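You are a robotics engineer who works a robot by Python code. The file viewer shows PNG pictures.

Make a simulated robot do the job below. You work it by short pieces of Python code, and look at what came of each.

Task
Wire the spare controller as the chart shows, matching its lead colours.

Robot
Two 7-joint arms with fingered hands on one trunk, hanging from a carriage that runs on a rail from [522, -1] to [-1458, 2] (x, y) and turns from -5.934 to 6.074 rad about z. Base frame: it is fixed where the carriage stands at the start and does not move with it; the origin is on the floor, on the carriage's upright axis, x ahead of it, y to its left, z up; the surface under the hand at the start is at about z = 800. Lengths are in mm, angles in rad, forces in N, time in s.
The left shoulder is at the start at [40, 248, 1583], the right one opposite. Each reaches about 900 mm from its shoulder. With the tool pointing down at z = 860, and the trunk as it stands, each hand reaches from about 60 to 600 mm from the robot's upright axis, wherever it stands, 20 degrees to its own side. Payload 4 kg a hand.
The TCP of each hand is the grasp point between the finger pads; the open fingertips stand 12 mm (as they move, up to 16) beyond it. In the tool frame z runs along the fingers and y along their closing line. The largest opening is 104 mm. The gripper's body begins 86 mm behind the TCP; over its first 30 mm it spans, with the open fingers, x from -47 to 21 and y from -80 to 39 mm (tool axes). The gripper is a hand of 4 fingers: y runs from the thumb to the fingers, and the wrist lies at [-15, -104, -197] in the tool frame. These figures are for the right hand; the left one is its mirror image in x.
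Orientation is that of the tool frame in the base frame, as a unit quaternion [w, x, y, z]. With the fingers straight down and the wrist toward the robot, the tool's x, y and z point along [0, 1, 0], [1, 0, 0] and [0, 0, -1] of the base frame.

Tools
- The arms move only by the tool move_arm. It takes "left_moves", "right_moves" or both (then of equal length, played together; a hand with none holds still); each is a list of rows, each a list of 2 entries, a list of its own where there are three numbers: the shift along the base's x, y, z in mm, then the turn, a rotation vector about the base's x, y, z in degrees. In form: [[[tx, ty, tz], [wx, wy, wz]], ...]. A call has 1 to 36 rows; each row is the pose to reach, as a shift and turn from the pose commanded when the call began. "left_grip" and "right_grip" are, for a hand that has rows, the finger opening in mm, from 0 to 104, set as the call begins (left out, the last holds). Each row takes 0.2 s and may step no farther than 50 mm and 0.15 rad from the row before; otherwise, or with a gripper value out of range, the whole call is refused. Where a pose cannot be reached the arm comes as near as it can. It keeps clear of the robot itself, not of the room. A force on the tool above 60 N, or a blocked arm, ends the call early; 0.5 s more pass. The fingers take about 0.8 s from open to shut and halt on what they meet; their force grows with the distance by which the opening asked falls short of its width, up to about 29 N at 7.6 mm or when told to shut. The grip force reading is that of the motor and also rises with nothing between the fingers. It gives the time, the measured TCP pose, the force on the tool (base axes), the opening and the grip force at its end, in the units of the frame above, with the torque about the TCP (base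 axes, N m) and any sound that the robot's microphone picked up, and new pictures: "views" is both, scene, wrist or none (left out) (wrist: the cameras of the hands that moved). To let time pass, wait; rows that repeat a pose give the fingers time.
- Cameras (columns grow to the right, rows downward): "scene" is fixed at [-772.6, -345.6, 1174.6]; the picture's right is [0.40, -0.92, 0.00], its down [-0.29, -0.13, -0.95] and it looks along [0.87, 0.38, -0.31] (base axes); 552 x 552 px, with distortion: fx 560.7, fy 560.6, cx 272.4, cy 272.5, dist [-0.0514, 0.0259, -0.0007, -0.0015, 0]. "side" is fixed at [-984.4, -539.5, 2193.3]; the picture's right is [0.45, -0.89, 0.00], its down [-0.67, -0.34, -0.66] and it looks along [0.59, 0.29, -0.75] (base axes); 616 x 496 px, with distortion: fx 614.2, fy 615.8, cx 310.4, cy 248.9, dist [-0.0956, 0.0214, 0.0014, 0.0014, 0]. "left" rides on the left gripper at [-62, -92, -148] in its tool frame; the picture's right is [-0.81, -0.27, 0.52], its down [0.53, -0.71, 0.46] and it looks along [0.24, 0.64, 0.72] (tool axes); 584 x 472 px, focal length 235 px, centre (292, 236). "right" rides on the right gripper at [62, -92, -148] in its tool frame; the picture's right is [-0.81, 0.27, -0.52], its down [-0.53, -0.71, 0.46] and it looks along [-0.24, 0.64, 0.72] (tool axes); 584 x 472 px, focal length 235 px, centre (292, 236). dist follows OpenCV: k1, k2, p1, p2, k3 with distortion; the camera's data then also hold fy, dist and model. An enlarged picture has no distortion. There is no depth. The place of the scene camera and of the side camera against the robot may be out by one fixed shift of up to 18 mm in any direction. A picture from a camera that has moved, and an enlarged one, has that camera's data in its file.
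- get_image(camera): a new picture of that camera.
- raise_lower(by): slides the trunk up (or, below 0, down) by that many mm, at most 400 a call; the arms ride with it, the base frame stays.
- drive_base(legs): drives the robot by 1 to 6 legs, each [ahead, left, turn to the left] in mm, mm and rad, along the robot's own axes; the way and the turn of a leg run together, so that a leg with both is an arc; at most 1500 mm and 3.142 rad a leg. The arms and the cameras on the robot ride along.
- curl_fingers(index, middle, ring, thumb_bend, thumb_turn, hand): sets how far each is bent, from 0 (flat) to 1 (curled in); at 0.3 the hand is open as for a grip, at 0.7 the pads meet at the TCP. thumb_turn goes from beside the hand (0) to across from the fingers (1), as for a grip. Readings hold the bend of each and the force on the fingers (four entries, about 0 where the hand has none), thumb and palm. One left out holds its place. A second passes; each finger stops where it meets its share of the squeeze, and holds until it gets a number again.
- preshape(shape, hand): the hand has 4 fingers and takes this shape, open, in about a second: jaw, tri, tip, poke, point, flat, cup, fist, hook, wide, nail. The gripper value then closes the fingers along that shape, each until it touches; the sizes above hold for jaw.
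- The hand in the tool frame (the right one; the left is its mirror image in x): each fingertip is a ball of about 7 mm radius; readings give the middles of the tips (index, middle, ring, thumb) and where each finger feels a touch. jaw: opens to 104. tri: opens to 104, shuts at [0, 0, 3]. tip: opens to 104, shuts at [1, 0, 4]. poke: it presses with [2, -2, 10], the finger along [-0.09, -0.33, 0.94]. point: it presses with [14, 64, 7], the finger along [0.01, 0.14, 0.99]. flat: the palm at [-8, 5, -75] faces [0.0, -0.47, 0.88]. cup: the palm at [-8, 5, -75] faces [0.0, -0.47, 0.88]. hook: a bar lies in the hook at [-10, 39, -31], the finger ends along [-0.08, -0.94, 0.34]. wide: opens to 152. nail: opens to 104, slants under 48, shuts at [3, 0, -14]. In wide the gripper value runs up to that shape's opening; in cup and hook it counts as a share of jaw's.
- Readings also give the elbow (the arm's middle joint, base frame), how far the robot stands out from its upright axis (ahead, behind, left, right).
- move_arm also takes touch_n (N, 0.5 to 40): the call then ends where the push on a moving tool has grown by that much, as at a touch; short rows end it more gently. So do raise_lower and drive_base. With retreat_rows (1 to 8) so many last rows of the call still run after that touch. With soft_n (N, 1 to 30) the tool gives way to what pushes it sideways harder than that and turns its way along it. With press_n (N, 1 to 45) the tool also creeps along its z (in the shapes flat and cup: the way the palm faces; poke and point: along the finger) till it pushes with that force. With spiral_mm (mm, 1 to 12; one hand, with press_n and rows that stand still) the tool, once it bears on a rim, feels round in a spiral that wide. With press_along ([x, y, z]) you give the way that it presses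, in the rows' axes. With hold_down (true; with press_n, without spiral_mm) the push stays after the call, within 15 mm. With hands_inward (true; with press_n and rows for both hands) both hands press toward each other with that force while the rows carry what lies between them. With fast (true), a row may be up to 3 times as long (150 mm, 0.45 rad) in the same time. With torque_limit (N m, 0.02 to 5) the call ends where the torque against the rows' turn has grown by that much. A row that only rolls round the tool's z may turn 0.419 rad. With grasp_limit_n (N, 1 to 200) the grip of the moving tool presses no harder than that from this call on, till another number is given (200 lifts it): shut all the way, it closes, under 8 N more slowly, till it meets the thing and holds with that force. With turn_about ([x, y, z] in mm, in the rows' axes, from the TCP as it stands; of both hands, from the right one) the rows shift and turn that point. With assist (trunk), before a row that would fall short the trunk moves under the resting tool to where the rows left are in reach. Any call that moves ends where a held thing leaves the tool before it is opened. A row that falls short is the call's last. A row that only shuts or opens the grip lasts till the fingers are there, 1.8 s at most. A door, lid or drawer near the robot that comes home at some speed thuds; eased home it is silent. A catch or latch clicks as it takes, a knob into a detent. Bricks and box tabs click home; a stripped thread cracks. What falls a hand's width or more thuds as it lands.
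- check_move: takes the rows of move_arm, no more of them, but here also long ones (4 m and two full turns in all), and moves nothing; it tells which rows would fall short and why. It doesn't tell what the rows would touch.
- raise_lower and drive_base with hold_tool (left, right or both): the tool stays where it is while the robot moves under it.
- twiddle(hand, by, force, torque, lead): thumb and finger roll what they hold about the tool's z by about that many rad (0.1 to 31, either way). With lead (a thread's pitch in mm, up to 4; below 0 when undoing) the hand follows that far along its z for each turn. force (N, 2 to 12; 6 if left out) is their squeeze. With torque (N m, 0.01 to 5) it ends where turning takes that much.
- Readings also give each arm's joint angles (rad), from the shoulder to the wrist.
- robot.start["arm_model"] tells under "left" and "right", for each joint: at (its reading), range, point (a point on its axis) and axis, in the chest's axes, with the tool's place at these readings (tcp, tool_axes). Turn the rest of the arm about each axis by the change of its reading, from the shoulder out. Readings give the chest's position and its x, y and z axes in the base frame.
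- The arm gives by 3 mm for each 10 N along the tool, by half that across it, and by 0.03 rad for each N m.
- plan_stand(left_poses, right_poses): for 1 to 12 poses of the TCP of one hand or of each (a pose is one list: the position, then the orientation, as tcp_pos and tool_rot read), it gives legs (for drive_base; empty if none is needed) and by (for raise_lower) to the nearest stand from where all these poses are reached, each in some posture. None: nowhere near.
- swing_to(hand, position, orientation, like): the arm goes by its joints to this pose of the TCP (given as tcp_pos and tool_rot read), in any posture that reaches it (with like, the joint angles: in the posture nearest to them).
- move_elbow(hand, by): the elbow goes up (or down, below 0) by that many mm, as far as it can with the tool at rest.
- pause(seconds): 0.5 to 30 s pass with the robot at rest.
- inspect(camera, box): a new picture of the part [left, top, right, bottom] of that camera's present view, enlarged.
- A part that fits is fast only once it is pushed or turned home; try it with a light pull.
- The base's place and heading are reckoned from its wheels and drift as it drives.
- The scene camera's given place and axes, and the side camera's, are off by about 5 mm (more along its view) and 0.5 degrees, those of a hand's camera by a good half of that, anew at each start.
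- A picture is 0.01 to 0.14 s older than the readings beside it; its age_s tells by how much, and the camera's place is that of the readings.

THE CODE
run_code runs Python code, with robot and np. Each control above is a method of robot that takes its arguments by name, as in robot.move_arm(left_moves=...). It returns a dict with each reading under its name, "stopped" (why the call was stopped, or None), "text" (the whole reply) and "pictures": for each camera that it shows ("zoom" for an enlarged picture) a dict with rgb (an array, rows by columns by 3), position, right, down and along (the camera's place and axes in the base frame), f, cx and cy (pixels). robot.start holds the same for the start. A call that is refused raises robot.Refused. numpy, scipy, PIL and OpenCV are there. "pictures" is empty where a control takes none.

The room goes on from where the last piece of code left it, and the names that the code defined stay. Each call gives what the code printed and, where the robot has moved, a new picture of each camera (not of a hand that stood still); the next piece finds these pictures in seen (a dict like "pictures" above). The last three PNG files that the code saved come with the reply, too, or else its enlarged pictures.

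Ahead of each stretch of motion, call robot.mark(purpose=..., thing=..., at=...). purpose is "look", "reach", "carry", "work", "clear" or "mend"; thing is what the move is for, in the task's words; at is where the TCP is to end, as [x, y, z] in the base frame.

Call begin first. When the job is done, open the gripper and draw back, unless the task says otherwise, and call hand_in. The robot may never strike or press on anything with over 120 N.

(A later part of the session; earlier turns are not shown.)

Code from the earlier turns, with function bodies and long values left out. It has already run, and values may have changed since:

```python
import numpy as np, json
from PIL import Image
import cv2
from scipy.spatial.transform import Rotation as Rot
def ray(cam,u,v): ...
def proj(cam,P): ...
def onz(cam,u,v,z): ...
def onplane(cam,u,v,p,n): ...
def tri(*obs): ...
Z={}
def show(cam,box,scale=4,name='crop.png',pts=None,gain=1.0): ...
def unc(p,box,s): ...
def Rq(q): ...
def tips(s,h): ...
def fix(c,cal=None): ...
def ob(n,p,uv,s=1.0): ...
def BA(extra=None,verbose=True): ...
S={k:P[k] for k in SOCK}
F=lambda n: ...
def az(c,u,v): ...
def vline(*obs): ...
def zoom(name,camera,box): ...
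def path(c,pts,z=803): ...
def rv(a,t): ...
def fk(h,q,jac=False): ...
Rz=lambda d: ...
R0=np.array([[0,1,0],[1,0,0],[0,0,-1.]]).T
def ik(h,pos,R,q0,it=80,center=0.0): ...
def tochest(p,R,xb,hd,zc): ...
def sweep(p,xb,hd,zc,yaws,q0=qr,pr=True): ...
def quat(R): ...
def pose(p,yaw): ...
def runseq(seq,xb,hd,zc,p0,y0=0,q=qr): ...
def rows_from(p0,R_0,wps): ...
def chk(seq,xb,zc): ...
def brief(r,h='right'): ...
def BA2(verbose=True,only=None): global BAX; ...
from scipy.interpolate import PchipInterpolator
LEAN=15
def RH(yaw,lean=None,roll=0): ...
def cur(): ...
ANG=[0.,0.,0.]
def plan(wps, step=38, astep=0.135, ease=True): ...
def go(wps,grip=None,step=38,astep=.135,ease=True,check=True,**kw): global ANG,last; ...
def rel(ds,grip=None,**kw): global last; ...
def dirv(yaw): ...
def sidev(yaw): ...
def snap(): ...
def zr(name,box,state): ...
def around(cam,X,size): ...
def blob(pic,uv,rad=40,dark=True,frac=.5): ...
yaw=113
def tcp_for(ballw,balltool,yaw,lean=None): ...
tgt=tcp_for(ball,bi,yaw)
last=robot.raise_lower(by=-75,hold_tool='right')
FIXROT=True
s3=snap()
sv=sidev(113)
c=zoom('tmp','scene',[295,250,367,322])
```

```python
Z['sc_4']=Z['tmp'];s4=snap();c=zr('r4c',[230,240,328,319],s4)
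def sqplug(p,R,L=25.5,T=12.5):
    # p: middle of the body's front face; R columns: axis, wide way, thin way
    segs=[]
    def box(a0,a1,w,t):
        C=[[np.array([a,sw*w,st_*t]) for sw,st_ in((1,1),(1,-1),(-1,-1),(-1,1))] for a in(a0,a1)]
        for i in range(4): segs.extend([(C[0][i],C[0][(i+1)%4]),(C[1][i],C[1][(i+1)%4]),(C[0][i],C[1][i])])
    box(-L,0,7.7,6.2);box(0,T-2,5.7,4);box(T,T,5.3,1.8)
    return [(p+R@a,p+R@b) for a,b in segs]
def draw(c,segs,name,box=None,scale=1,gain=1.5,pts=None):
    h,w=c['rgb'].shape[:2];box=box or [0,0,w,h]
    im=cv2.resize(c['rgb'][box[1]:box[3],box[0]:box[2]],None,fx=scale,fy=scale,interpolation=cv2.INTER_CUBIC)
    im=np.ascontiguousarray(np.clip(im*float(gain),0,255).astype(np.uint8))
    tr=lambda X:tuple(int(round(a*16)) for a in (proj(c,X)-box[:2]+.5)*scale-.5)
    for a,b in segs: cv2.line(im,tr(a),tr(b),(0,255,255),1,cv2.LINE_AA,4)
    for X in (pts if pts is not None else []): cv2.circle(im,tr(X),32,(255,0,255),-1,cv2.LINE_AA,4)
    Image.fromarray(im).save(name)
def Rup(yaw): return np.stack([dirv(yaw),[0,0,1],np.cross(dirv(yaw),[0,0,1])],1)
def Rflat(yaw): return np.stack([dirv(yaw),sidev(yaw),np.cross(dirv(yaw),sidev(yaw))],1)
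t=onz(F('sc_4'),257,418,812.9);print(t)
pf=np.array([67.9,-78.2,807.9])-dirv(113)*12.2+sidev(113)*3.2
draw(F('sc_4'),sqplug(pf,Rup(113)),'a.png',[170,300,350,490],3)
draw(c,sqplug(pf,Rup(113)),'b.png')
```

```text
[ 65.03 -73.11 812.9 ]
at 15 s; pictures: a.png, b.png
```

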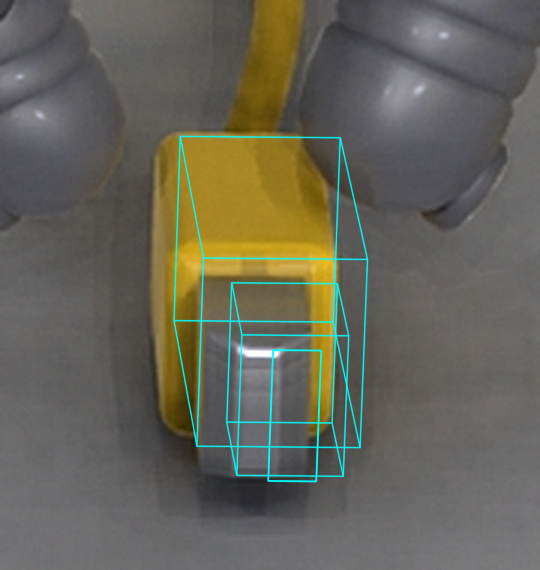

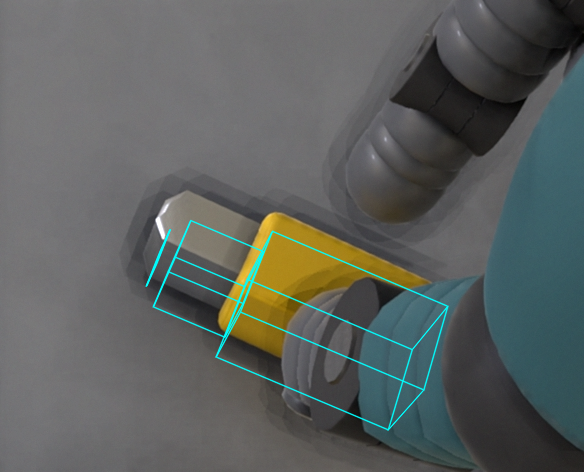

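```python
ROLL=-3
def RH(yaw,lean=None,roll=None): return Rz(yaw)@rv([0,1,0],np.radians(ROLL if roll is None else roll))@rv([1,0,0],np.radians(LEAN if lean is None else lean))@R0
def plan(wps,step=38,astep=0.135,ease=True):
    p0,R_0=cur();W=[np.concatenate([p0,ANG])]
    for w in wps: W.append(np.concatenate([w[0],[w[1],w[2] if len(w)>2 else LEAN,w[3] if len(w)>3 else ROLL]]))
    W=np.array(W,float)
    d=np.maximum(np.linalg.norm(np.diff(W[:,:3],axis=0),axis=1)/step,np.radians(np.linalg.norm(np.diff(W[:,3:],axis=0),axis=1))/astep)
    u=np.concatenate([[0],np.cumsum(np.maximum(d,.8))]);f=PchipInterpolator(u,W) if len(W)>2 else (lambda t:W[0]+np.outer(t,W[1]-W[0])/u[1])
    t=np.linspace(0,u[-1],600);X=f(t)
    ds=np.maximum(np.linalg.norm(np.diff(X[:,:3],axis=0),axis=1)/step,np.radians(np.linalg.norm(np.diff(X[:,3:],axis=0),axis=1))/astep)
    s=np.concatenate([[0],np.cumsum(ds+1e-9)]);n=int(np.ceil(s[-1]+(1.0 if ease else 0)))
    w=np.ones(n)
    if ease and n>2:w[0]=.55;w[-1]=.45
    ss=np.cumsum(w)/w.sum()*s[-1];X=f(np.interp(ss,s,t))
    Rs=RH(*ANG);E=Rot.from_matrix(Rs@R_0.T).as_rotvec()
    rows=[]
    for i,x in enumerate(X):
        R=RH(*x[3:])@Rs.T@Rot.from_rotvec(E*(i+1)/n*(1 if FIXROT else 0)).as_matrix()
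        rows.append([[float(a) for a in x[:3]-p0],[float(a) for a in np.degrees(Rot.from_matrix(R).as_rotvec())]])
    return rows,list(W[-1,3:])
FIXROT=False
yaw=112.5;pc=np.array([88.4,-63.6,800.]);sv=sidev(yaw);piv=pc+sv*6.3
bt=np.array([0.4,-20.7,3.6])   # thumb ball at opening 24
T=lambda s,h:tcp_for(piv+sv*s+[0,0,h],bt,yaw)
print(cur()[0],T(-22.5,20),T(-22.5,11.3))
robot.mark(purpose='mend',thing='roll the yellow plug onto its broad side',at=T(-22.5,11.3).tolist())
go([(T(-22.7,21),yaw),(T(-22.5,11.3),yaw)],grip=24,step=6);brief(last);print(tips(last,'right')[[0,3]],(tips(last,'right')[[0,3]]-piv)@sv)
c=zoom('tmp','scene',[295,255,367,327])
```

```text
[ 88.6 -59.8 825.6] [ 87.97 -59.13 824.45] [ 87.97 -59.13 815.75]
t 16.3 stopped: None
  tcp_pos [88.7, -59.6, 814.1]
  tool_rot [-0.133, -0.199, 0.971, 0.0]
  contact_force [-0.6, -0.3, -0.3]
  ft_torque [-0.01, -0.03, 0.01]
  grip_width 20.0
  gripper_force 0.0
  bend [0.6, 0.93, 0.95, 0.62, 1.0]
  finger forces [0.0, 0.0, 0.0, 0.0, 0.0, 0.0]
  fingertips [[0.2, 18.3, 4.9], [-9.3, -3.5, -46.7], [-24.9, -6.7, -54.8], [-0.1, -19.4, 2.8]]
  joint angles [0.674, 0.222, -1.122, 0.831, 1.543, -1.326, -1.567]
  elbow [-76.7, -293.4, 1165.6]
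  base [-327.6, 2.3, 0.002] chest [-326.9, 0.8, 1409.9] left elbow [-368.5, 248.6, 1093.1] left tcp [165.6, 239.0, 1127.5]
  >> right joints allow a turn about the tool's z of: [3.316, -0.349]
[[ 80.19 -43.09 810.39]
 [ 95.56 -77.57 810.35]] [ 15.8  -21.95]
at 16 s; pictures: scene, right, side, 076_zoom.png
```

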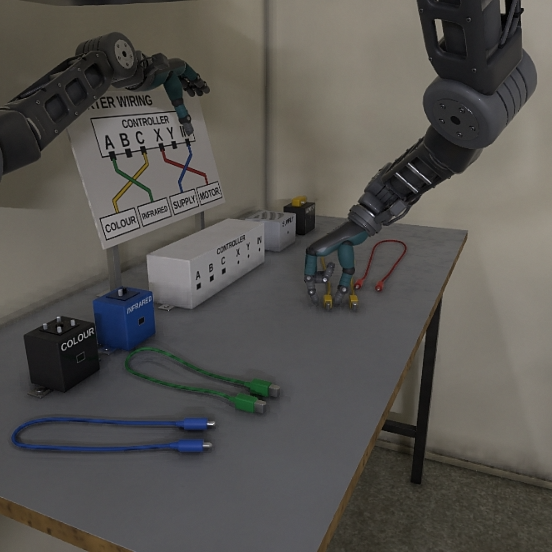

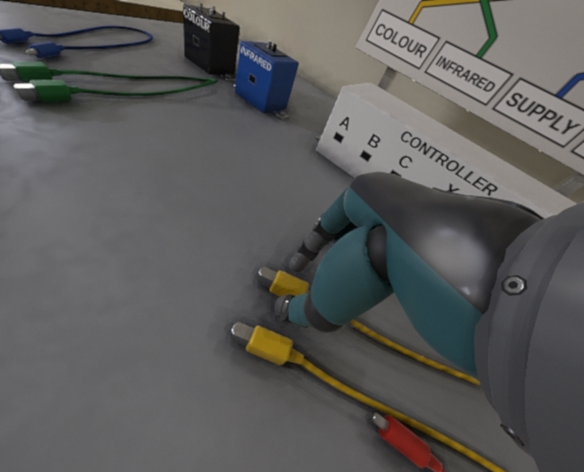

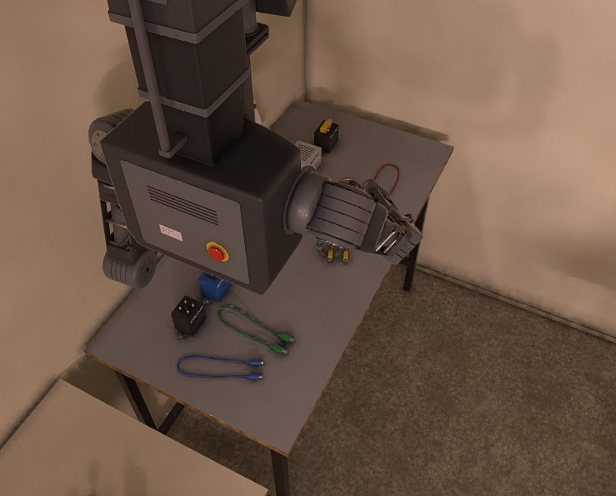

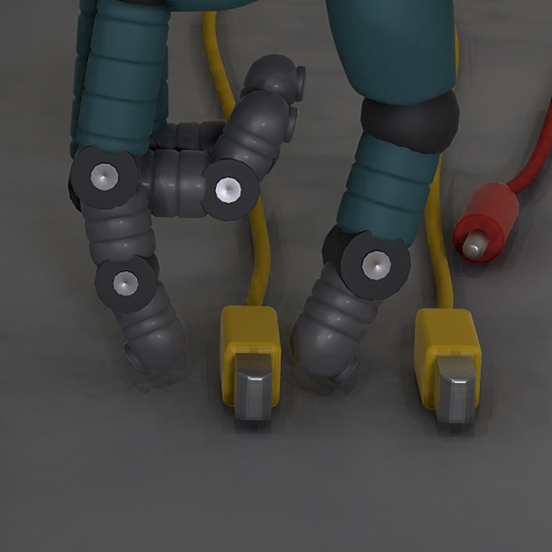

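```python
robot.mark(purpose='work',thing='roll the yellow plug onto its broad side',at=(cur()[0]+sv*18+[0,0,10]).tolist())
rel([sv*s+[0,0,dz] for s,dz in [(2.2,.5),(4.8,3.2),(7.4,5.6),(10.3,7.6),(13.5,9),(17.5,9.8)]]);brief(last);print(tips(last,'right')[[0,3]],(tips(last,'right')[[0,3]]-piv)@sv)
c=zoom('tmp','scene',[290,255,362,327])
```

```text
t 18.0 stopped: None
  tcp_pos [83.3, -43.6, 824.9]
  tool_rot [-0.133, -0.199, 0.971, 0.0]
  contact_force [-0.2, -0.3, 0.5]
  ft_torque [-0.04, 0.04, 0.05]
  grip_width 19.9
  gripper_force 0.0
  bend [0.6, 0.93, 0.95, 0.62, 1.0]
  finger forces [0.0, 0.0, 0.1, 0.0, 0.0, 0.0]
  fingertips [[0.2, 18.3, 4.9], [-9.3, -3.5, -46.7], [-24.9, -6.7, -54.8], [-0.1, -19.4, 2.8]]
  joint angles [0.667, 0.227, -1.126, 0.899, 1.527, -1.321, -1.504]
  elbow [-77.9, -292.7, 1164.3]
  base [-327.6, 2.3, 0.002] chest [-326.8, 0.8, 1409.9] left elbow [-368.5, 248.6, 1093.1] left tcp [165.6, 239.1, 1127.5]
  >> right joints allow a turn about the tool's z of: [3.142, -0.524]
[[ 74.79 -27.09 821.19]
 [ 90.16 -61.57 821.15]] [32.64 -5.1 ]
at 18 s; pictures: scene, right, side, 079_zoom.png
```

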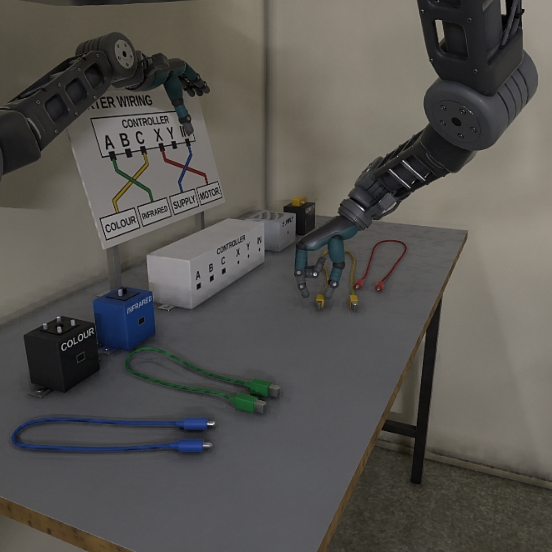

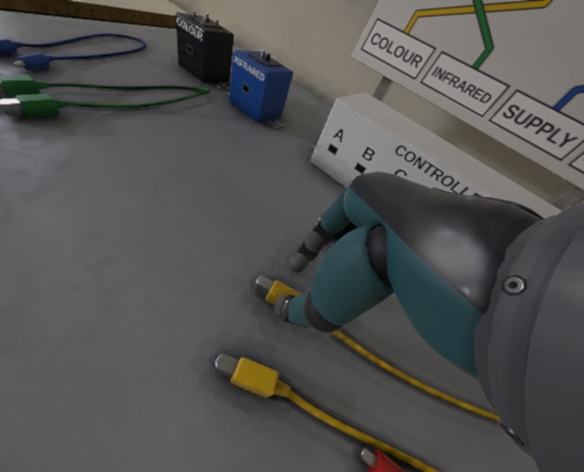

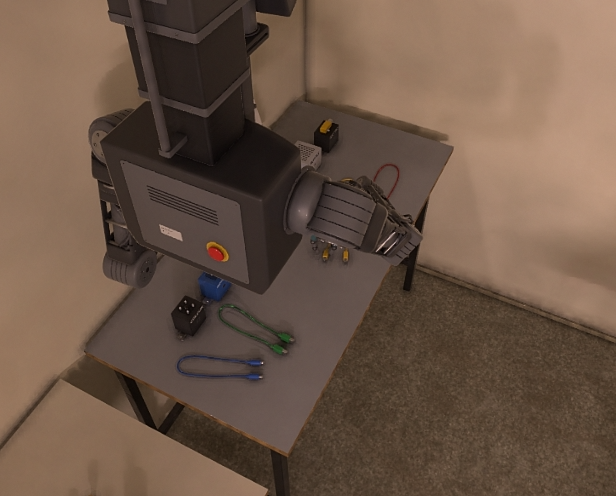

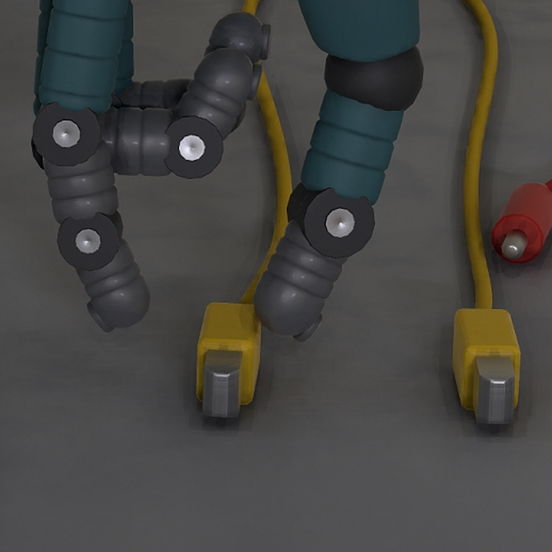

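```python
def chkposes(L,dx=0,dz=0):
    p0,R_0=cur();rows=[];prev=np.concatenate([p0,ANG]);lab=[]
    for n,p,y,l,ro in L:
        w=np.concatenate([np.array(p)+[dx,0,dz],[y,l,ro]])
        for t in (.34,.67,1):
            x=prev+(w-prev)*t;x[2]+=50*(t<1)
            rows.append([[float(a) for a in x[:3]-p0],[float(a) for a in np.degrees(Rot.from_matrix(RH(*x[3:])@RH(*ANG).T).as_rotvec())]]);lab.append(n if t==1 else '.')
        prev=w
    print([(i+1,l) for i,l in enumerate(lab) if l!='.'],robot.check_move(right_moves=rows)['text'].split('\n')[0])
COLp=('COL',(-290,131,843),0,15,70);IRp=('IR',(-160,131,843),0,15,70);Ap=('A',(4,131,843),0,15,70);Cp=('C',(95,131,843),0,15,70)
g1=('g1',(-215,-78,815),180,15,-15);g2=('g2',(-255,-78,815),180,15,-15);y2=('y2',(110,-112,815),112,15,-15);b1=('b1',(-325,-43,813),204,15,-3)
for dx in (0,-130):
    chkposes([COLp,g1,IRp],dx);chkposes([IRp,g2,Ap],dx);chkposes([Ap,y2,Cp,b1],dx)
q=np.array(last['right_joint angles']);prev=np.concatenate([cur()[0],ANG])
for n,p,y,l,ro in [COLp,g1,IRp,g2,Ap,y2,Cp,b1]:
    w=np.concatenate([p,[y,l,ro]]);mm=9
    for t in np.linspace(0,1,9)[1:]:
        x=prev+(w-prev)*t;q,e,pts,m=ik('right',*tochest(x[:3],RH(*x[3:]),-200,0,1410),q,22,.3);mm=min(mm,m)
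    prev=w;print(n,q,round(e,1),round(mm,2),pts[3].round())
```

```text
[(3, 'COL'), (6, 'g1'), (9, 'IR')] every row is in reach
[(3, 'IR'), (6, 'g2'), (9, 'A')] every row is in reach
[(3, 'A'), (6, 'y2'), (9, 'C'), (12, 'b1')] right hand would fall short: row 9, 10 (row 9: the arm is stretched; short by 49.0 mm and 0.454 rad; another posture of the arm reaches the last pose; with assist the robot looks for a place from which the rows are in reach)
[(3, 'COL'), (6, 'g1'), (9, 'IR')] every row is in reach
[(3, 'IR'), (6, 'g2'), (9, 'A')] every row is in reach
[(3, 'A'), (6, 'y2'), (9, 'C'), (12, 'b1')] every row is in reach
COL [-0.2   0.16 -1.34  1.61  0.44 -1.35  1.46] 0.0 0.5 [ -17. -271. -320.]
g1 [ 0.46  0.34 -1.87  1.63  1.32 -1.43 -1.62] 0.0 0.52 [ 172. -327. -287.]
IR [-0.05  0.08 -1.14  1.53  0.58 -1.48  1.29] 0.0 0.42 [  37. -247. -326.]
g2 [ 0.4   0.34 -1.89  1.65  1.25 -1.4  -1.56] 0.0 0.49 [ 154. -328. -295.]
A [ 0.36 -0.   -1.14  1.18  0.92 -1.47  1.17] 0.0 0.4 [ 165. -220. -300.]
y2 [ 0.54  0.58 -1.27  1.23  1.87 -1.2  -1.67] 0.0 0.48 [ 195. -402. -242.]
C [ 0.65 -0.11 -1.3   0.8   1.24 -1.37  1.01] 0.0 0.29 [ 240. -184. -249.]
b1 [ 0.24  0.06 -2.07  1.55  0.9  -1.6  -1.49] 0.0 0.34 [ 103. -241. -320.]
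at 18 s; pictures: scene, side
```

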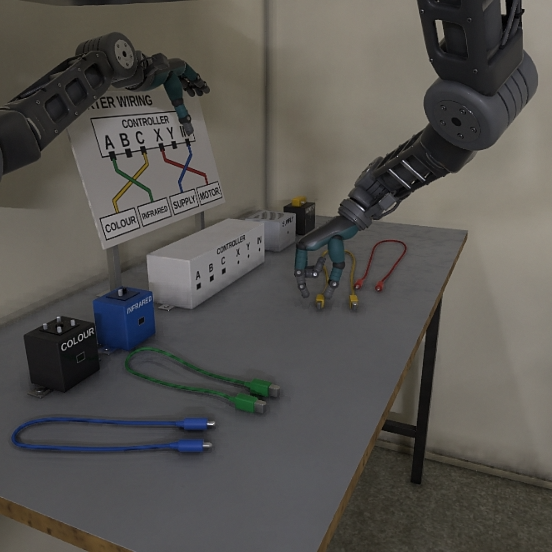

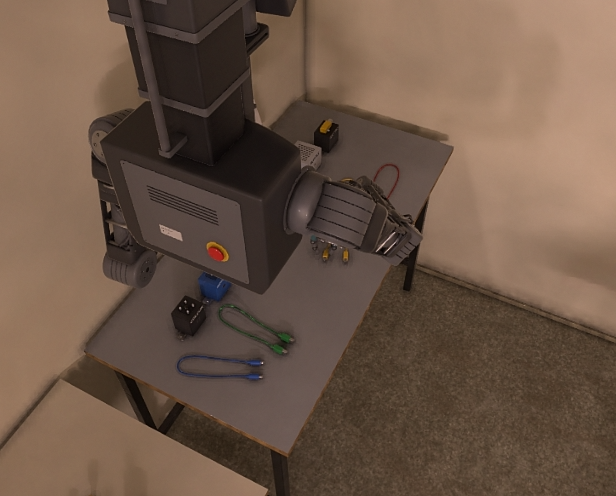

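```python
t=onz(F('tmp'),221,375,812.9);print(t)
yaw=108;sv=sidev(yaw);pc=t-dirv(yaw)*25.5;pc[2]=808
tgt=tcp_for(pc+[0,0,20],[0.3,8,3],yaw,) if False else pc+[0,0,20]-RH(yaw,15,-15)@np.array([.3,8,3])
print(pc,tgt,cur()[0])
robot.mark(purpose='reach',thing='yellow lead, first plug',at=(tgt-[0,0,17]).tolist())
go([(tgt,yaw,15,-15)],step=10,astep=.08)
last=robot.curl_fingers(index=0.5,thumb_bend=0.69,hand='right');brief(last)
w=tips(last,'right')[[0,3]];print(w,(w-pc)@sv,(w-pc)@dirv(yaw))
c=zoom('tmp','scene',[285,245,365,325])
```

```text
[ 60.77 -57.04 812.9 ]
[ 85.02 -49.16 808.  ] [ 88.65 -56.87 828.65] [ 83.3 -43.6 824.9]
t 20.1 stopped: None
  tcp_pos [87.4, -57.1, 827.4]
  tool_rot [-0.149, -0.172, 0.968, 0.107]
  contact_force [0.2, -0.3, -0.6]
  ft_torque [0.02, 0.01, 0.0]
  grip_width 27.3
  gripper_force 0.0
  bend [0.5, 0.93, 0.95, 0.69, 1.0]
  finger forces [0.1, 0.1, 0.1, 0.0, 0.1, 0.1]
  fingertips [[5.8, 32.2, 5.4], [-8.7, -3.8, -47.1], [-24.9, -6.7, -54.8], [1.3, -8.8, 3.4]]
  joint angles [0.634, 0.229, -0.997, 0.766, 1.688, -1.384, -1.695]
  elbow [-82.6, -295.4, 1158.2]
  base [-327.6, 2.3, 0.002] chest [-326.9, 0.8, 1409.9] left elbow [-368.5, 248.6, 1093.1] left tcp [165.6, 239.0, 1127.5]
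[[ 70.75 -28.82 832.14]
 [ 87.78 -65.12 822.28]] [ 23.75 -16.04] [7.29 2.31]
at 20 s; pictures: scene, right, side, 091_zoom.png
```

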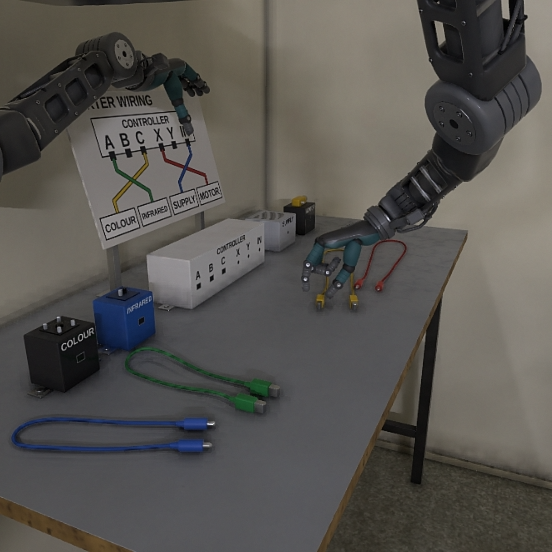

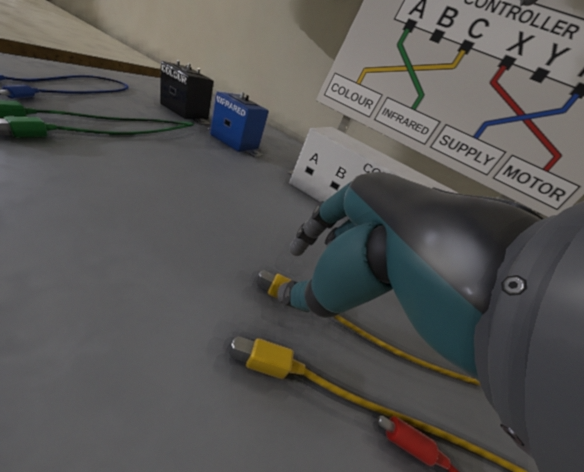

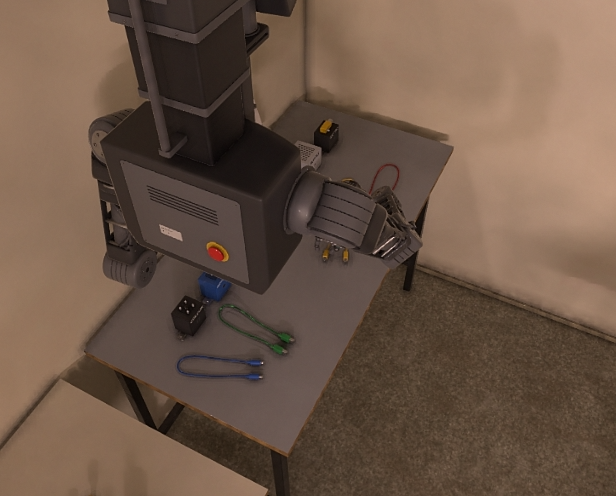

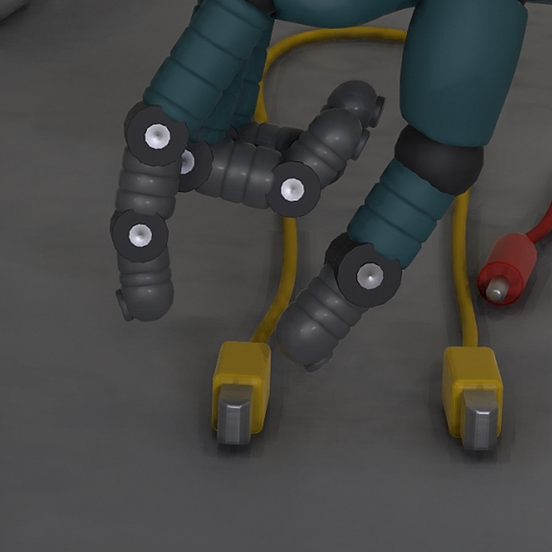

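```python
last=robot.curl_fingers(index=0.48,thumb_bend=0.75,hand='right');brief(last)
w=tips(last,'right')[[0,3]];print(w,(w-pc)@sv,(w-pc)@dirv(yaw))
c=zoom('sc_5','scene',[285,245,365,325]);s5=snap();c2=zr('r5c',[230,225,328,304],s5)
draw(c,sqplug(pc+dirv(yaw)*13,Rup(yaw)),'a.png',[100,200,400,480],2,pts=w);draw(c2,sqplug(pc+dirv(yaw)*13,Rup(yaw)),'b.png',pts=w)
```

```text
t 21.0 stopped: None
  tcp_pos [87.4, -57.1, 827.4]
  tool_rot [-0.149, -0.172, 0.968, 0.107]
  contact_force [0.0, 0.3, 0.0]
  ft_torque [0.0, -0.02, 0.0]
  grip_width 19.6
  gripper_force 0.1
  bend [0.48, 0.93, 0.95, 0.75, 1.0]
  finger forces [0.0, 0.1, 0.1, 0.0, 0.1, 0.1]
  fingertips [[6.4, 35.9, 4.1], [-8.7, -3.8, -47.1], [-24.9, -6.7, -54.8], [3.2, 0.8, -1.3]]
  joint angles [0.634, 0.229, -0.997, 0.766, 1.688, -1.384, -1.695]
  elbow [-82.6, -295.4, 1158.2]
  base [-327.6, 2.3, 0.002] chest [-326.9, 0.8, 1409.9] left elbow [-368.5, 248.6, 1093.1] left tcp [165.6, 239.0, 1127.5]
[[ 69.52 -25.84 834.46]
 [ 84.71 -57.74 829.62]] [26.96 -8.06] [7.54 2.95]
at 21 s; pictures: scene, right, side, a.png, b.png
```

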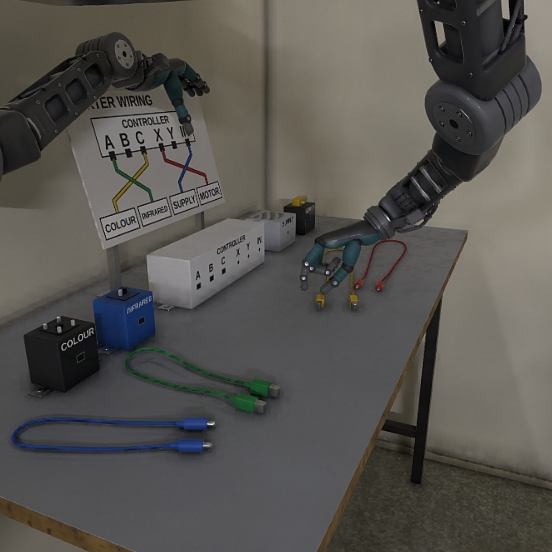

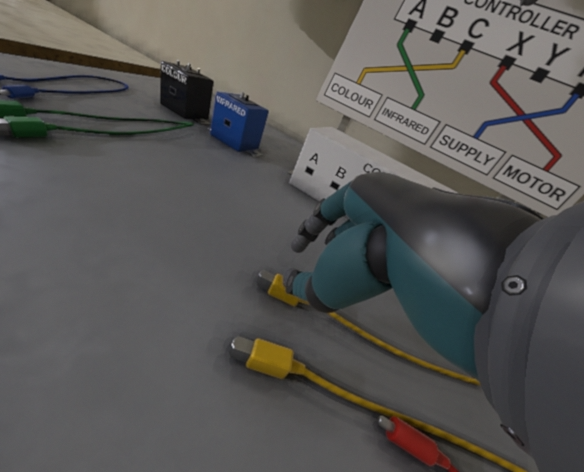

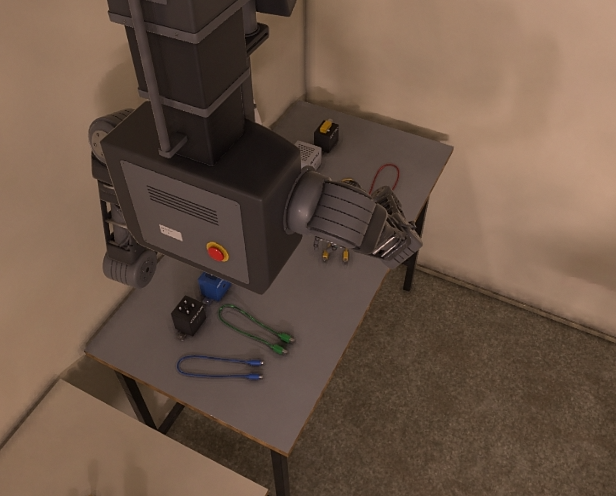

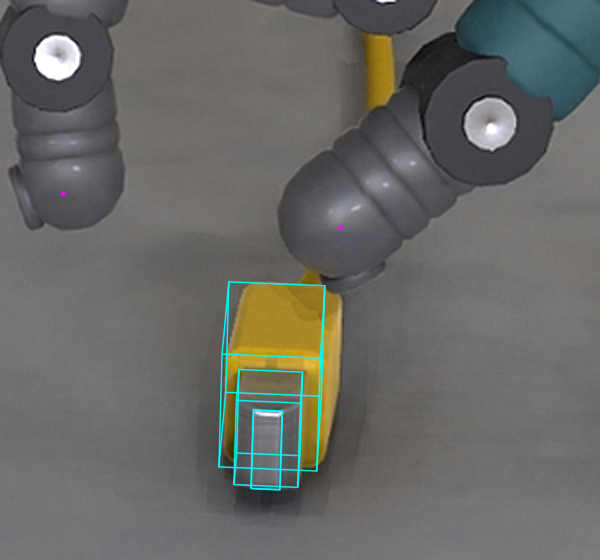

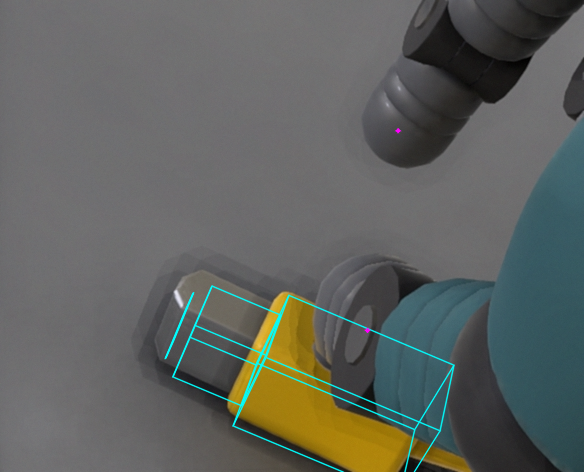

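```python
t,e=tri((c,233.3,405.8),(c2,179,298));rear=onz(c,245.3,341.3,t[2]+2.5);print(t,e,rear)
d=(t-rear)[:2];yaw=np.degrees(np.arctan2(d[1],d[0]))%360-90;print(yaw,np.linalg.norm(d))
def mkG(L,lean):
    L=np.array(L,float);L/=np.linalg.norm(L);a=np.array([np.cos(np.radians(lean)),0,np.sin(np.radians(lean))]);a-=L*(a@L);a/=np.linalg.norm(a)
    return np.stack([L,a,np.cross(L,a)])   # tool -> plug frame (x thumb->index, y plug axis, z up)
def RG(yaw,roll=0,pitch=0): return Rz(yaw)@rv([1,0,0],np.radians(pitch))@rv([0,1,0],np.radians(roll))@G
YAW=[108.]
def angs():
    y,p,r=Rot.from_matrix(cur()[1]@G.T).as_euler('ZXY',degrees=True);y+=360*round((YAW[0]-y)/360);return np.array([y,r,p])
def plan(wps,step=38,astep=0.135,ease=True):
    # wps: (position of the grasp point GP, yaw[, roll[, pitch]])
    p0,R_0=cur();W=[np.concatenate([p0+R_0@GP,angs()])]
    for w in wps: W.append(np.concatenate([w[0],[w[1],w[2] if len(w)>2 else 0,w[3] if len(w)>3 else 0]]))
    W=np.array(W,float)
    d=np.maximum(np.linalg.norm(np.diff(W[:,:3],axis=0),axis=1)/step,np.radians(np.linalg.norm(np.diff(W[:,3:],axis=0),axis=1))/astep)
    u=np.concatenate([[0],np.cumsum(np.maximum(d,.8))]);f=PchipInterpolator(u,W) if len(W)>2 else (lambda t:W[0]+np.outer(t,W[1]-W[0])/u[1])
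    t=np.linspace(0,u[-1],400);X=f(t);RR=Rot.from_matrix([RG(*x[3:]) for x in X])
    ds=np.maximum(np.linalg.norm(np.diff(X[:,:3],axis=0),axis=1)/step,(RR[1:]*RR[:-1].inv()).magnitude()/astep)
    s=np.concatenate([[0],np.cumsum(ds+1e-9)]);n=max(1,int(np.ceil(s[-1]+(1.0 if ease else 0))))
    w=np.ones(n)
    if ease and n>2:w[0]=.55;w[-1]=.45
    X=f(np.interp(np.cumsum(w)/w.sum()*s[-1],s,t));rows=[]
    for x in X:
        R=RG(*x[3:]);rows.append([[float(a) for a in x[:3]-R@GP-p0],[float(a) for a in np.degrees(Rot.from_matrix(R@R_0.T).as_rotvec())]])
    return rows,W[-1,3]
def go(wps,grip=None,step=38,astep=.135,ease=True,check=True,mark=None,**kw):
    global last
    rows,y=plan(wps,step,astep,ease)
    if check:
        t=robot.check_move(right_moves=rows)['text']
        if 'every row is in reach' not in t: print(t);raise RuntimeError('not in reach')
    if grip is not None: kw['right_grip']=grip
    if mark: robot.mark(purpose=mark[0],thing=mark[1],at=(cur()[0]+rows[-1][0]).round(1).tolist())
    last=robot.move_arm(right_moves=rows,**kw);YAW[0]=y;return last
def gp(): return cur()[0]+cur()[1]@GP
def short(r=None):
    r=r or last;w=tips(r,'right')
    extra=[l for l in r['text'].split('\n') if not l.startswith(('left_','right_','time','trunk','robot x','stands','chest','right joints allow'))]
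    print('t',r['time'],'stop',r['stopped'],'GP',gp(),'ang',angs(),'F',r['right_contact_force'],'T',r['right_ft_torque'],'\n  fing',r['right_finger forces'],'bend',r['right_bend'],'tips',r['right_fingertips'][0],r['right_fingertips'][3],'world',w[0],w[3],'q',r['right_joint angles'],*extra)
TH=np.array([3.2,0.8,-1.3]);G=mkG([2.8,25.8,6.9],18);GSQ=G.copy()
GP=TH+G[0]*14.0;GPSQ=GP.copy();print(GP,angs())
pg=t-dirv(yaw)*(12.3+14.5);pg[2]=810.2;pg-=sidev(yaw)*2;print(pg,gp())
go([(pg+[0,0,13],yaw),(pg,yaw)],step=8,astep=.06,mark=('reach','yellow lead, first plug'));short()
w=tips(last,'right')[[0,3]];print((w-t)@sidev(yaw),(w-t)@dirv(yaw))
c=zoom('tmp','scene',[285,255,357,327])
```

```text
[ 59.49 -57.58 813.47] [0.17, 0.17] [ 97.11 -47.24 815.97]
105.37085263014674 39.00760639625647
[ 4.66 14.25  2.3 ] [117.7   -2.    -3.21]
[ 85.87 -52.4  810.2 ] [ 78.19 -45.36 830.11]
t 22.8 stop None GP [ 86.26 -50.67 811.63] ang [105.68   0.06   0.09] F [0.4, -0.5, 0.0] T [-0.03, -0.01, 0.02] 
  fing [0.0, 0.0, 0.0, 0.0, 0.1, 0.0] bend [0.48, 0.93, 0.95, 0.75, 1.0] tips [6.4, 35.9, 4.1] [3.2, 0.8, -1.3] world [ 82.05 -29.57 815.13] [ 90.04 -64.14 811.65] q [0.585, 0.276, -0.984, 0.805, 1.712, -1.244, -1.557]
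[ 21.03 -14.43] [-29.17 -27.72]
at 23 s; pictures: scene, right, side, 099_zoom.png
```

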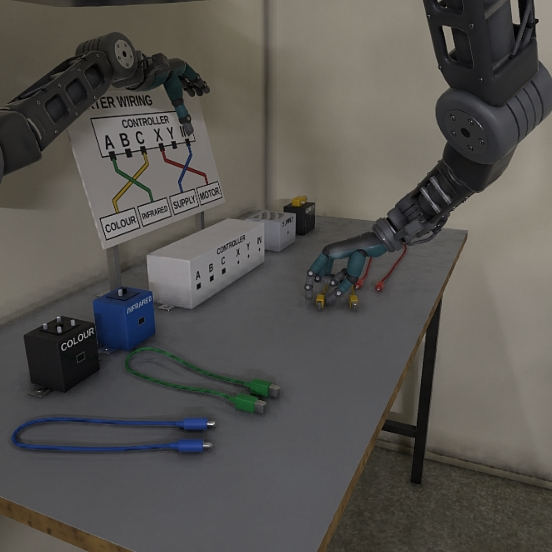

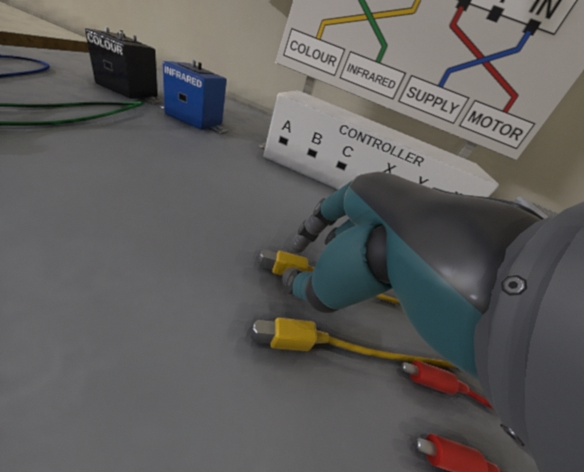

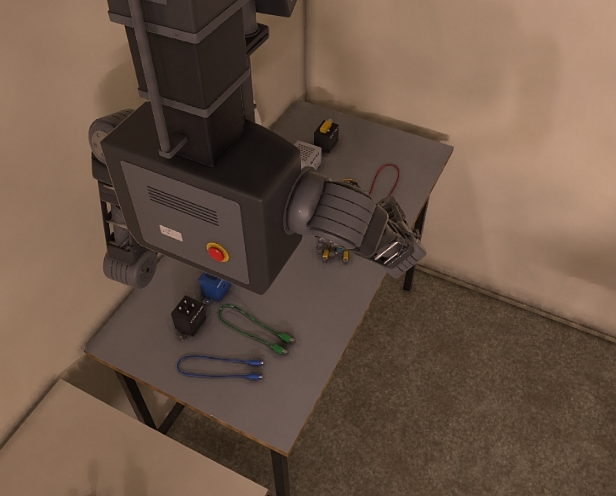

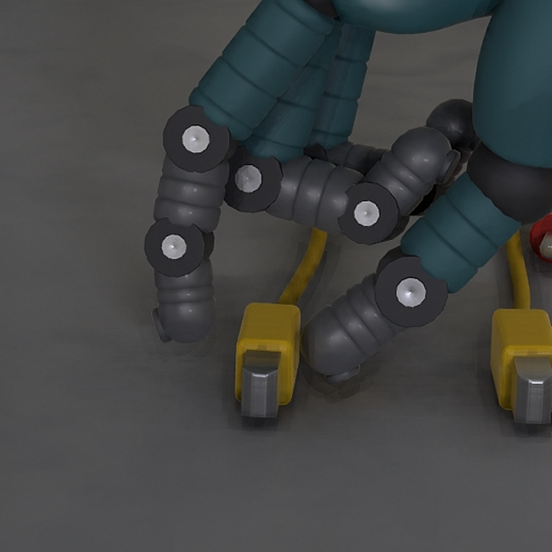

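```python
s6=snap()
def addsock(state,ks,box):
    nm='r%s_%s'%(state,ks[0]);c=zr(nm,box,state)
    for k in ks:
        uv=proj(c,S[k]);fr={'COL':-25,'IR':-30,'MOT':-20}.get(k,.5);b,n=blob(nm,uv,45 if k in('A','B','C','COL','IR') else 25,True,fr);print(k,uv,np.array(b),n)
        if np.linalg.norm(np.array(b)-uv)<12: ob(k,nm,b,.8)
    return c
c=addsock(s6,['A','B','C'],[265,112,363,191]);c=addsock(s6,['COL','IR'],[95,40,205,129])
rel([[0,0,-1.5]]);short()
last=robot.curl_fingers(index=0.7,thumb_bend=0.775,hand='right');short();print(last['right_gripper_force'],last['right_grip_width'])
c=zoom('tmp','scene',[285,255,357,327])
```

```text
A [110.26 173.64] [109.6  171.67] 2105
B [281.29 246.99] [280.66 245.25] 2171
C [460.34 323.6 ] [454.97 320.2 ] 2230
COL [ 72.68 137.52] [ 68.54 133.74] 1196
IR [467.27 306.75] [465.01 304.34] 1323
t 23.5 stop None GP [ 86.36 -52.17 809.73] ang [105.68   0.06   0.09] F [0.2, -0.8, 1.6] T [0.01, 0.01, 0.02] 
  fing [0.1, 0.1, 0.0, 0.0, 1.3, 0.0] bend [0.48, 0.93, 0.95, 0.75, 1.0] tips [6.4, 35.9, 4.1] [3.1, 2.3, -0.2] world [ 82.15 -31.07 813.23] [ 89.74 -63.98 809.02] q [0.586, 0.271, -0.983, 0.792, 1.712, -1.244, -1.564]
t 24.8 stop None GP [ 86.46 -51.97 809.73] ang [105.68   0.06   0.09] F [0.2, 0.2, 0.8] T [0.01, 0.0, 0.01] 
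  fing [5.7, 0.1, 0.0, 0.0, 5.7, 0.0] bend [0.53, 0.93, 0.95, 0.73, 1.0] tips [6.6, 24.6, 7.6] [0.5, 5.6, -1.1] world [ 81.95 -41.28 807.62] [ 92.28 -60.32 809.77] q [0.586, 0.271, -0.983, 0.792, 1.712, -1.244, -1.564]
5.9 6.7
at 25 s; pictures: scene, right, side, 101_zoom.png, 102_zoom.png, 105_zoom.png
```

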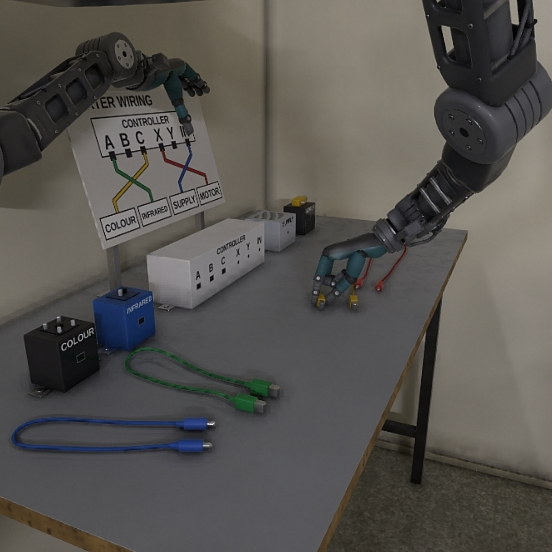

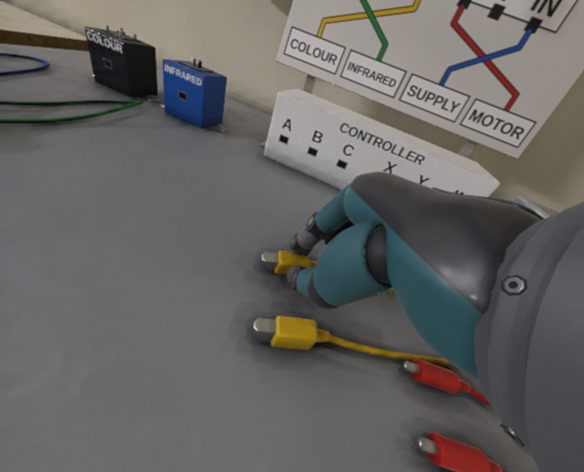

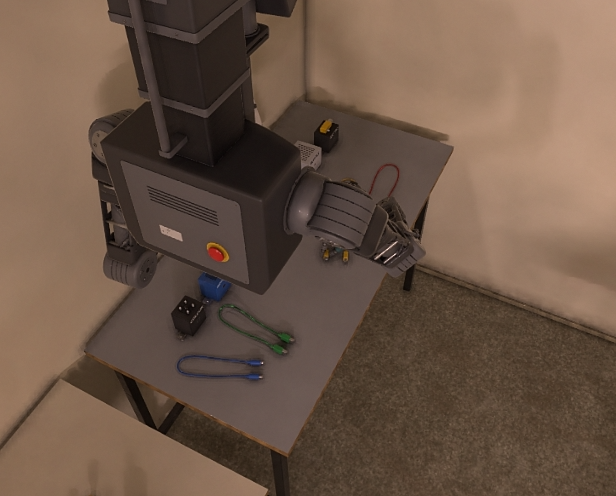

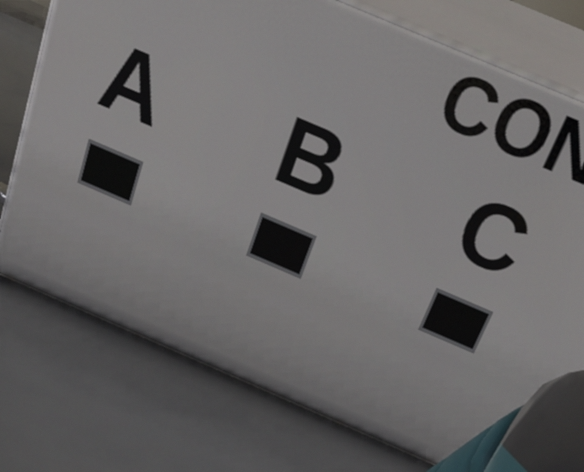

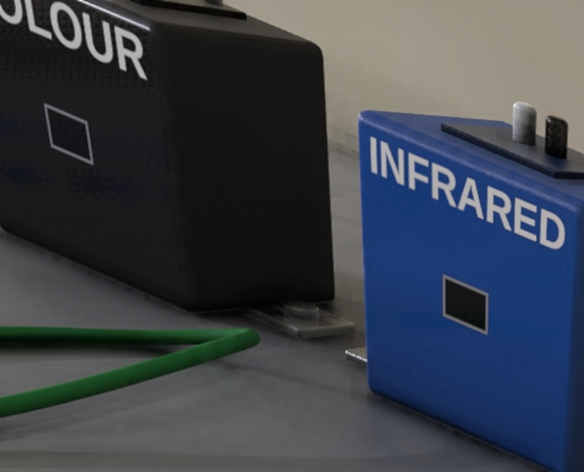

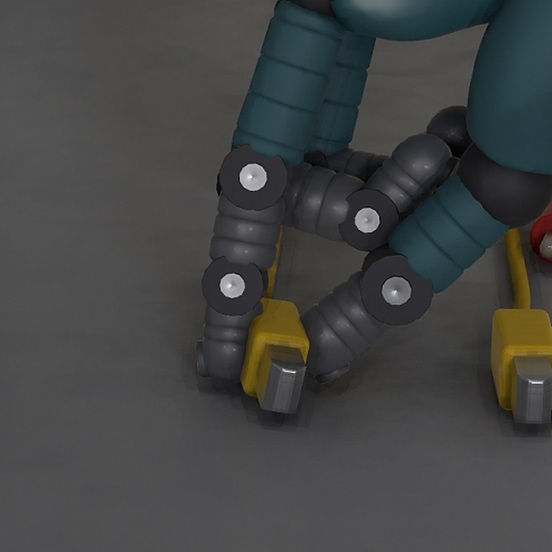

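```python
last=robot.curl_fingers(index=0.8,thumb_bend=0.88,thumb_turn=0.94,hand='right');short();print(last['right_gripper_force'],last['right_grip_width'])
c=zoom('tmp','scene',[285,255,357,327]);s7=snap();c2=zr('r7c',[240,220,338,299],s7)
w=tips(last,'right')[[0,3]];draw(c,[],'a.png',[130,200,450,450],2,pts=w);draw(c2,[],'b.png',pts=w)
```

```text
t 25.7 stop None GP [ 85.36 -50.27 810.43] ang [105.68   0.06   0.09] F [0.4, 0.5, -0.3] T [0.05, 0.0, 0.01] 
  fing [1.3, 0.0, 0.0, 0.1, 1.1, 0.0] bend [0.52, 0.93, 0.95, 0.76, 0.94] tips [7.5, 27.9, 7.4] [17.3, 9.4, -7.1] world [ 79.77 -36.55 809.48] [ 77.   -58.58 821.95] q [0.586, 0.271, -0.984, 0.792, 1.712, -1.244, -1.564]
0.8 10.4
at 26 s; pictures: scene, right, side, a.png, b.png
```

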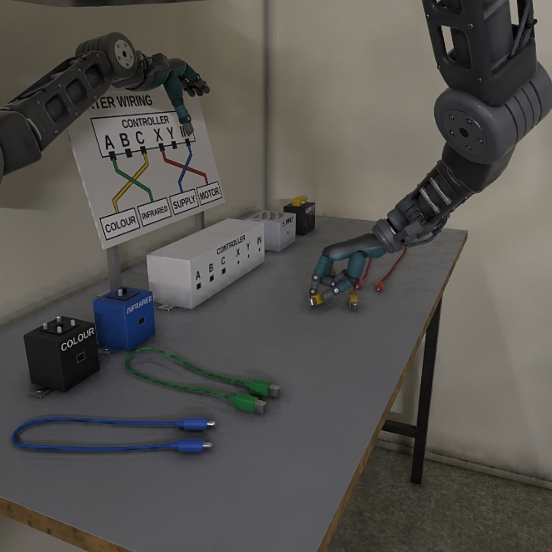

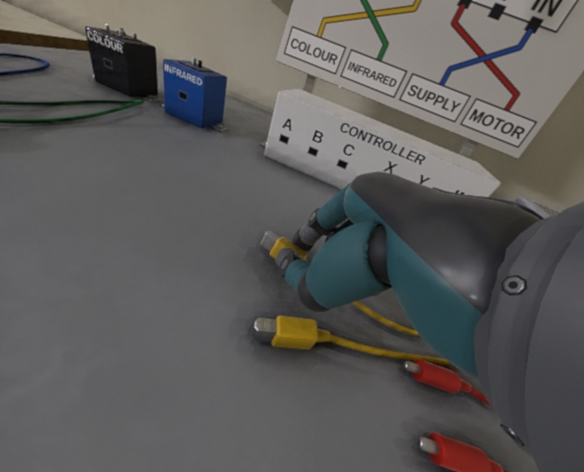

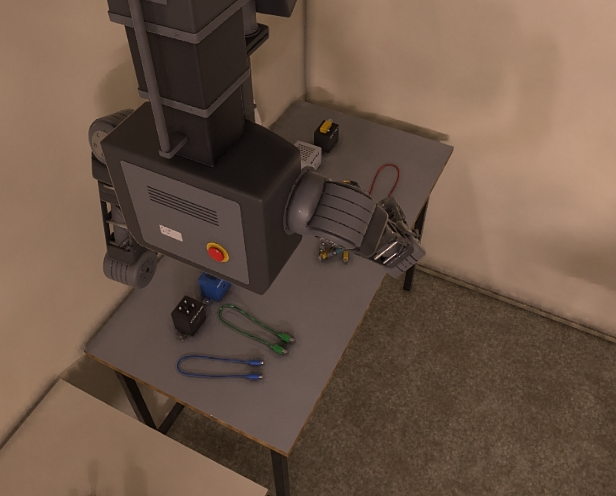

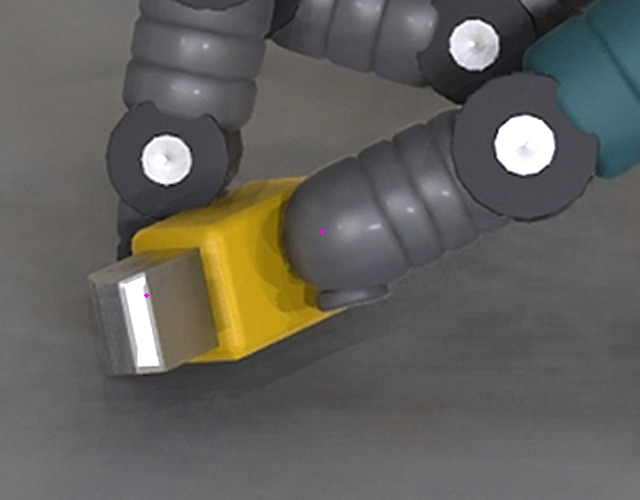

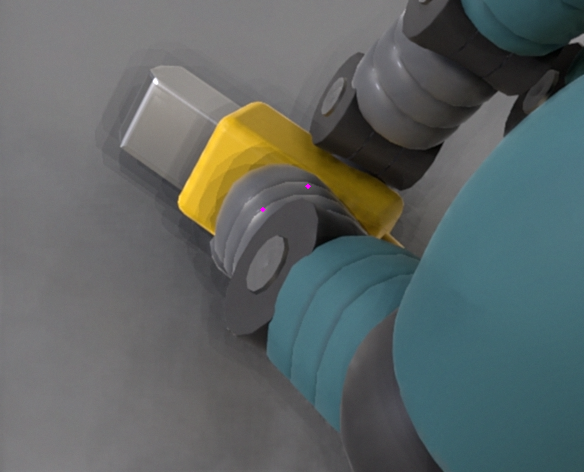

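```python
robot.mark(purpose='mend',thing='yellow lead, first plug',at=(cur()[0]+[0,0,22]).tolist())
last=robot.curl_fingers(index=0.42,hand='right')
LEAN=25
G=mkG([0,26,1.6],LEAN);GP=np.array([0.4,-0.6,3.6]);print(angs(),gp())
go([(np.array([84,-46,833.]),100)],step=12,astep=.09);short()
c=zoom('tmp','scene',[280,250,360,330]);s8=snap();c2=zr('r8c',[220,240,340,337],s8)
```

```text
[95.37 -9.09 -7.  ] [ 90.4  -63.72 804.85]
t 28.0 stop None GP [ 84.32 -47.99 833.37] ang [99.8  -0.03 -0.34] F [-0.4, 0.7, 0.6] T [0.01, -0.08, -0.01] 
  fing [0.0, 0.1, 0.0, 0.1, 0.0, 0.0] bend [0.42, 0.93, 0.95, 0.8, 0.91] tips [6.1, 43.2, 4.0] [14.0, 8.8, -7.2] world [ 72.7   -5.61 837.85] [ 75.31 -40.71 849.36] q [0.668, 0.237, -1.084, 0.855, 1.606, -1.325, -1.299]
at 28 s; pictures: scene, right, side, 114_zoom.png, 115_zoom.png
```

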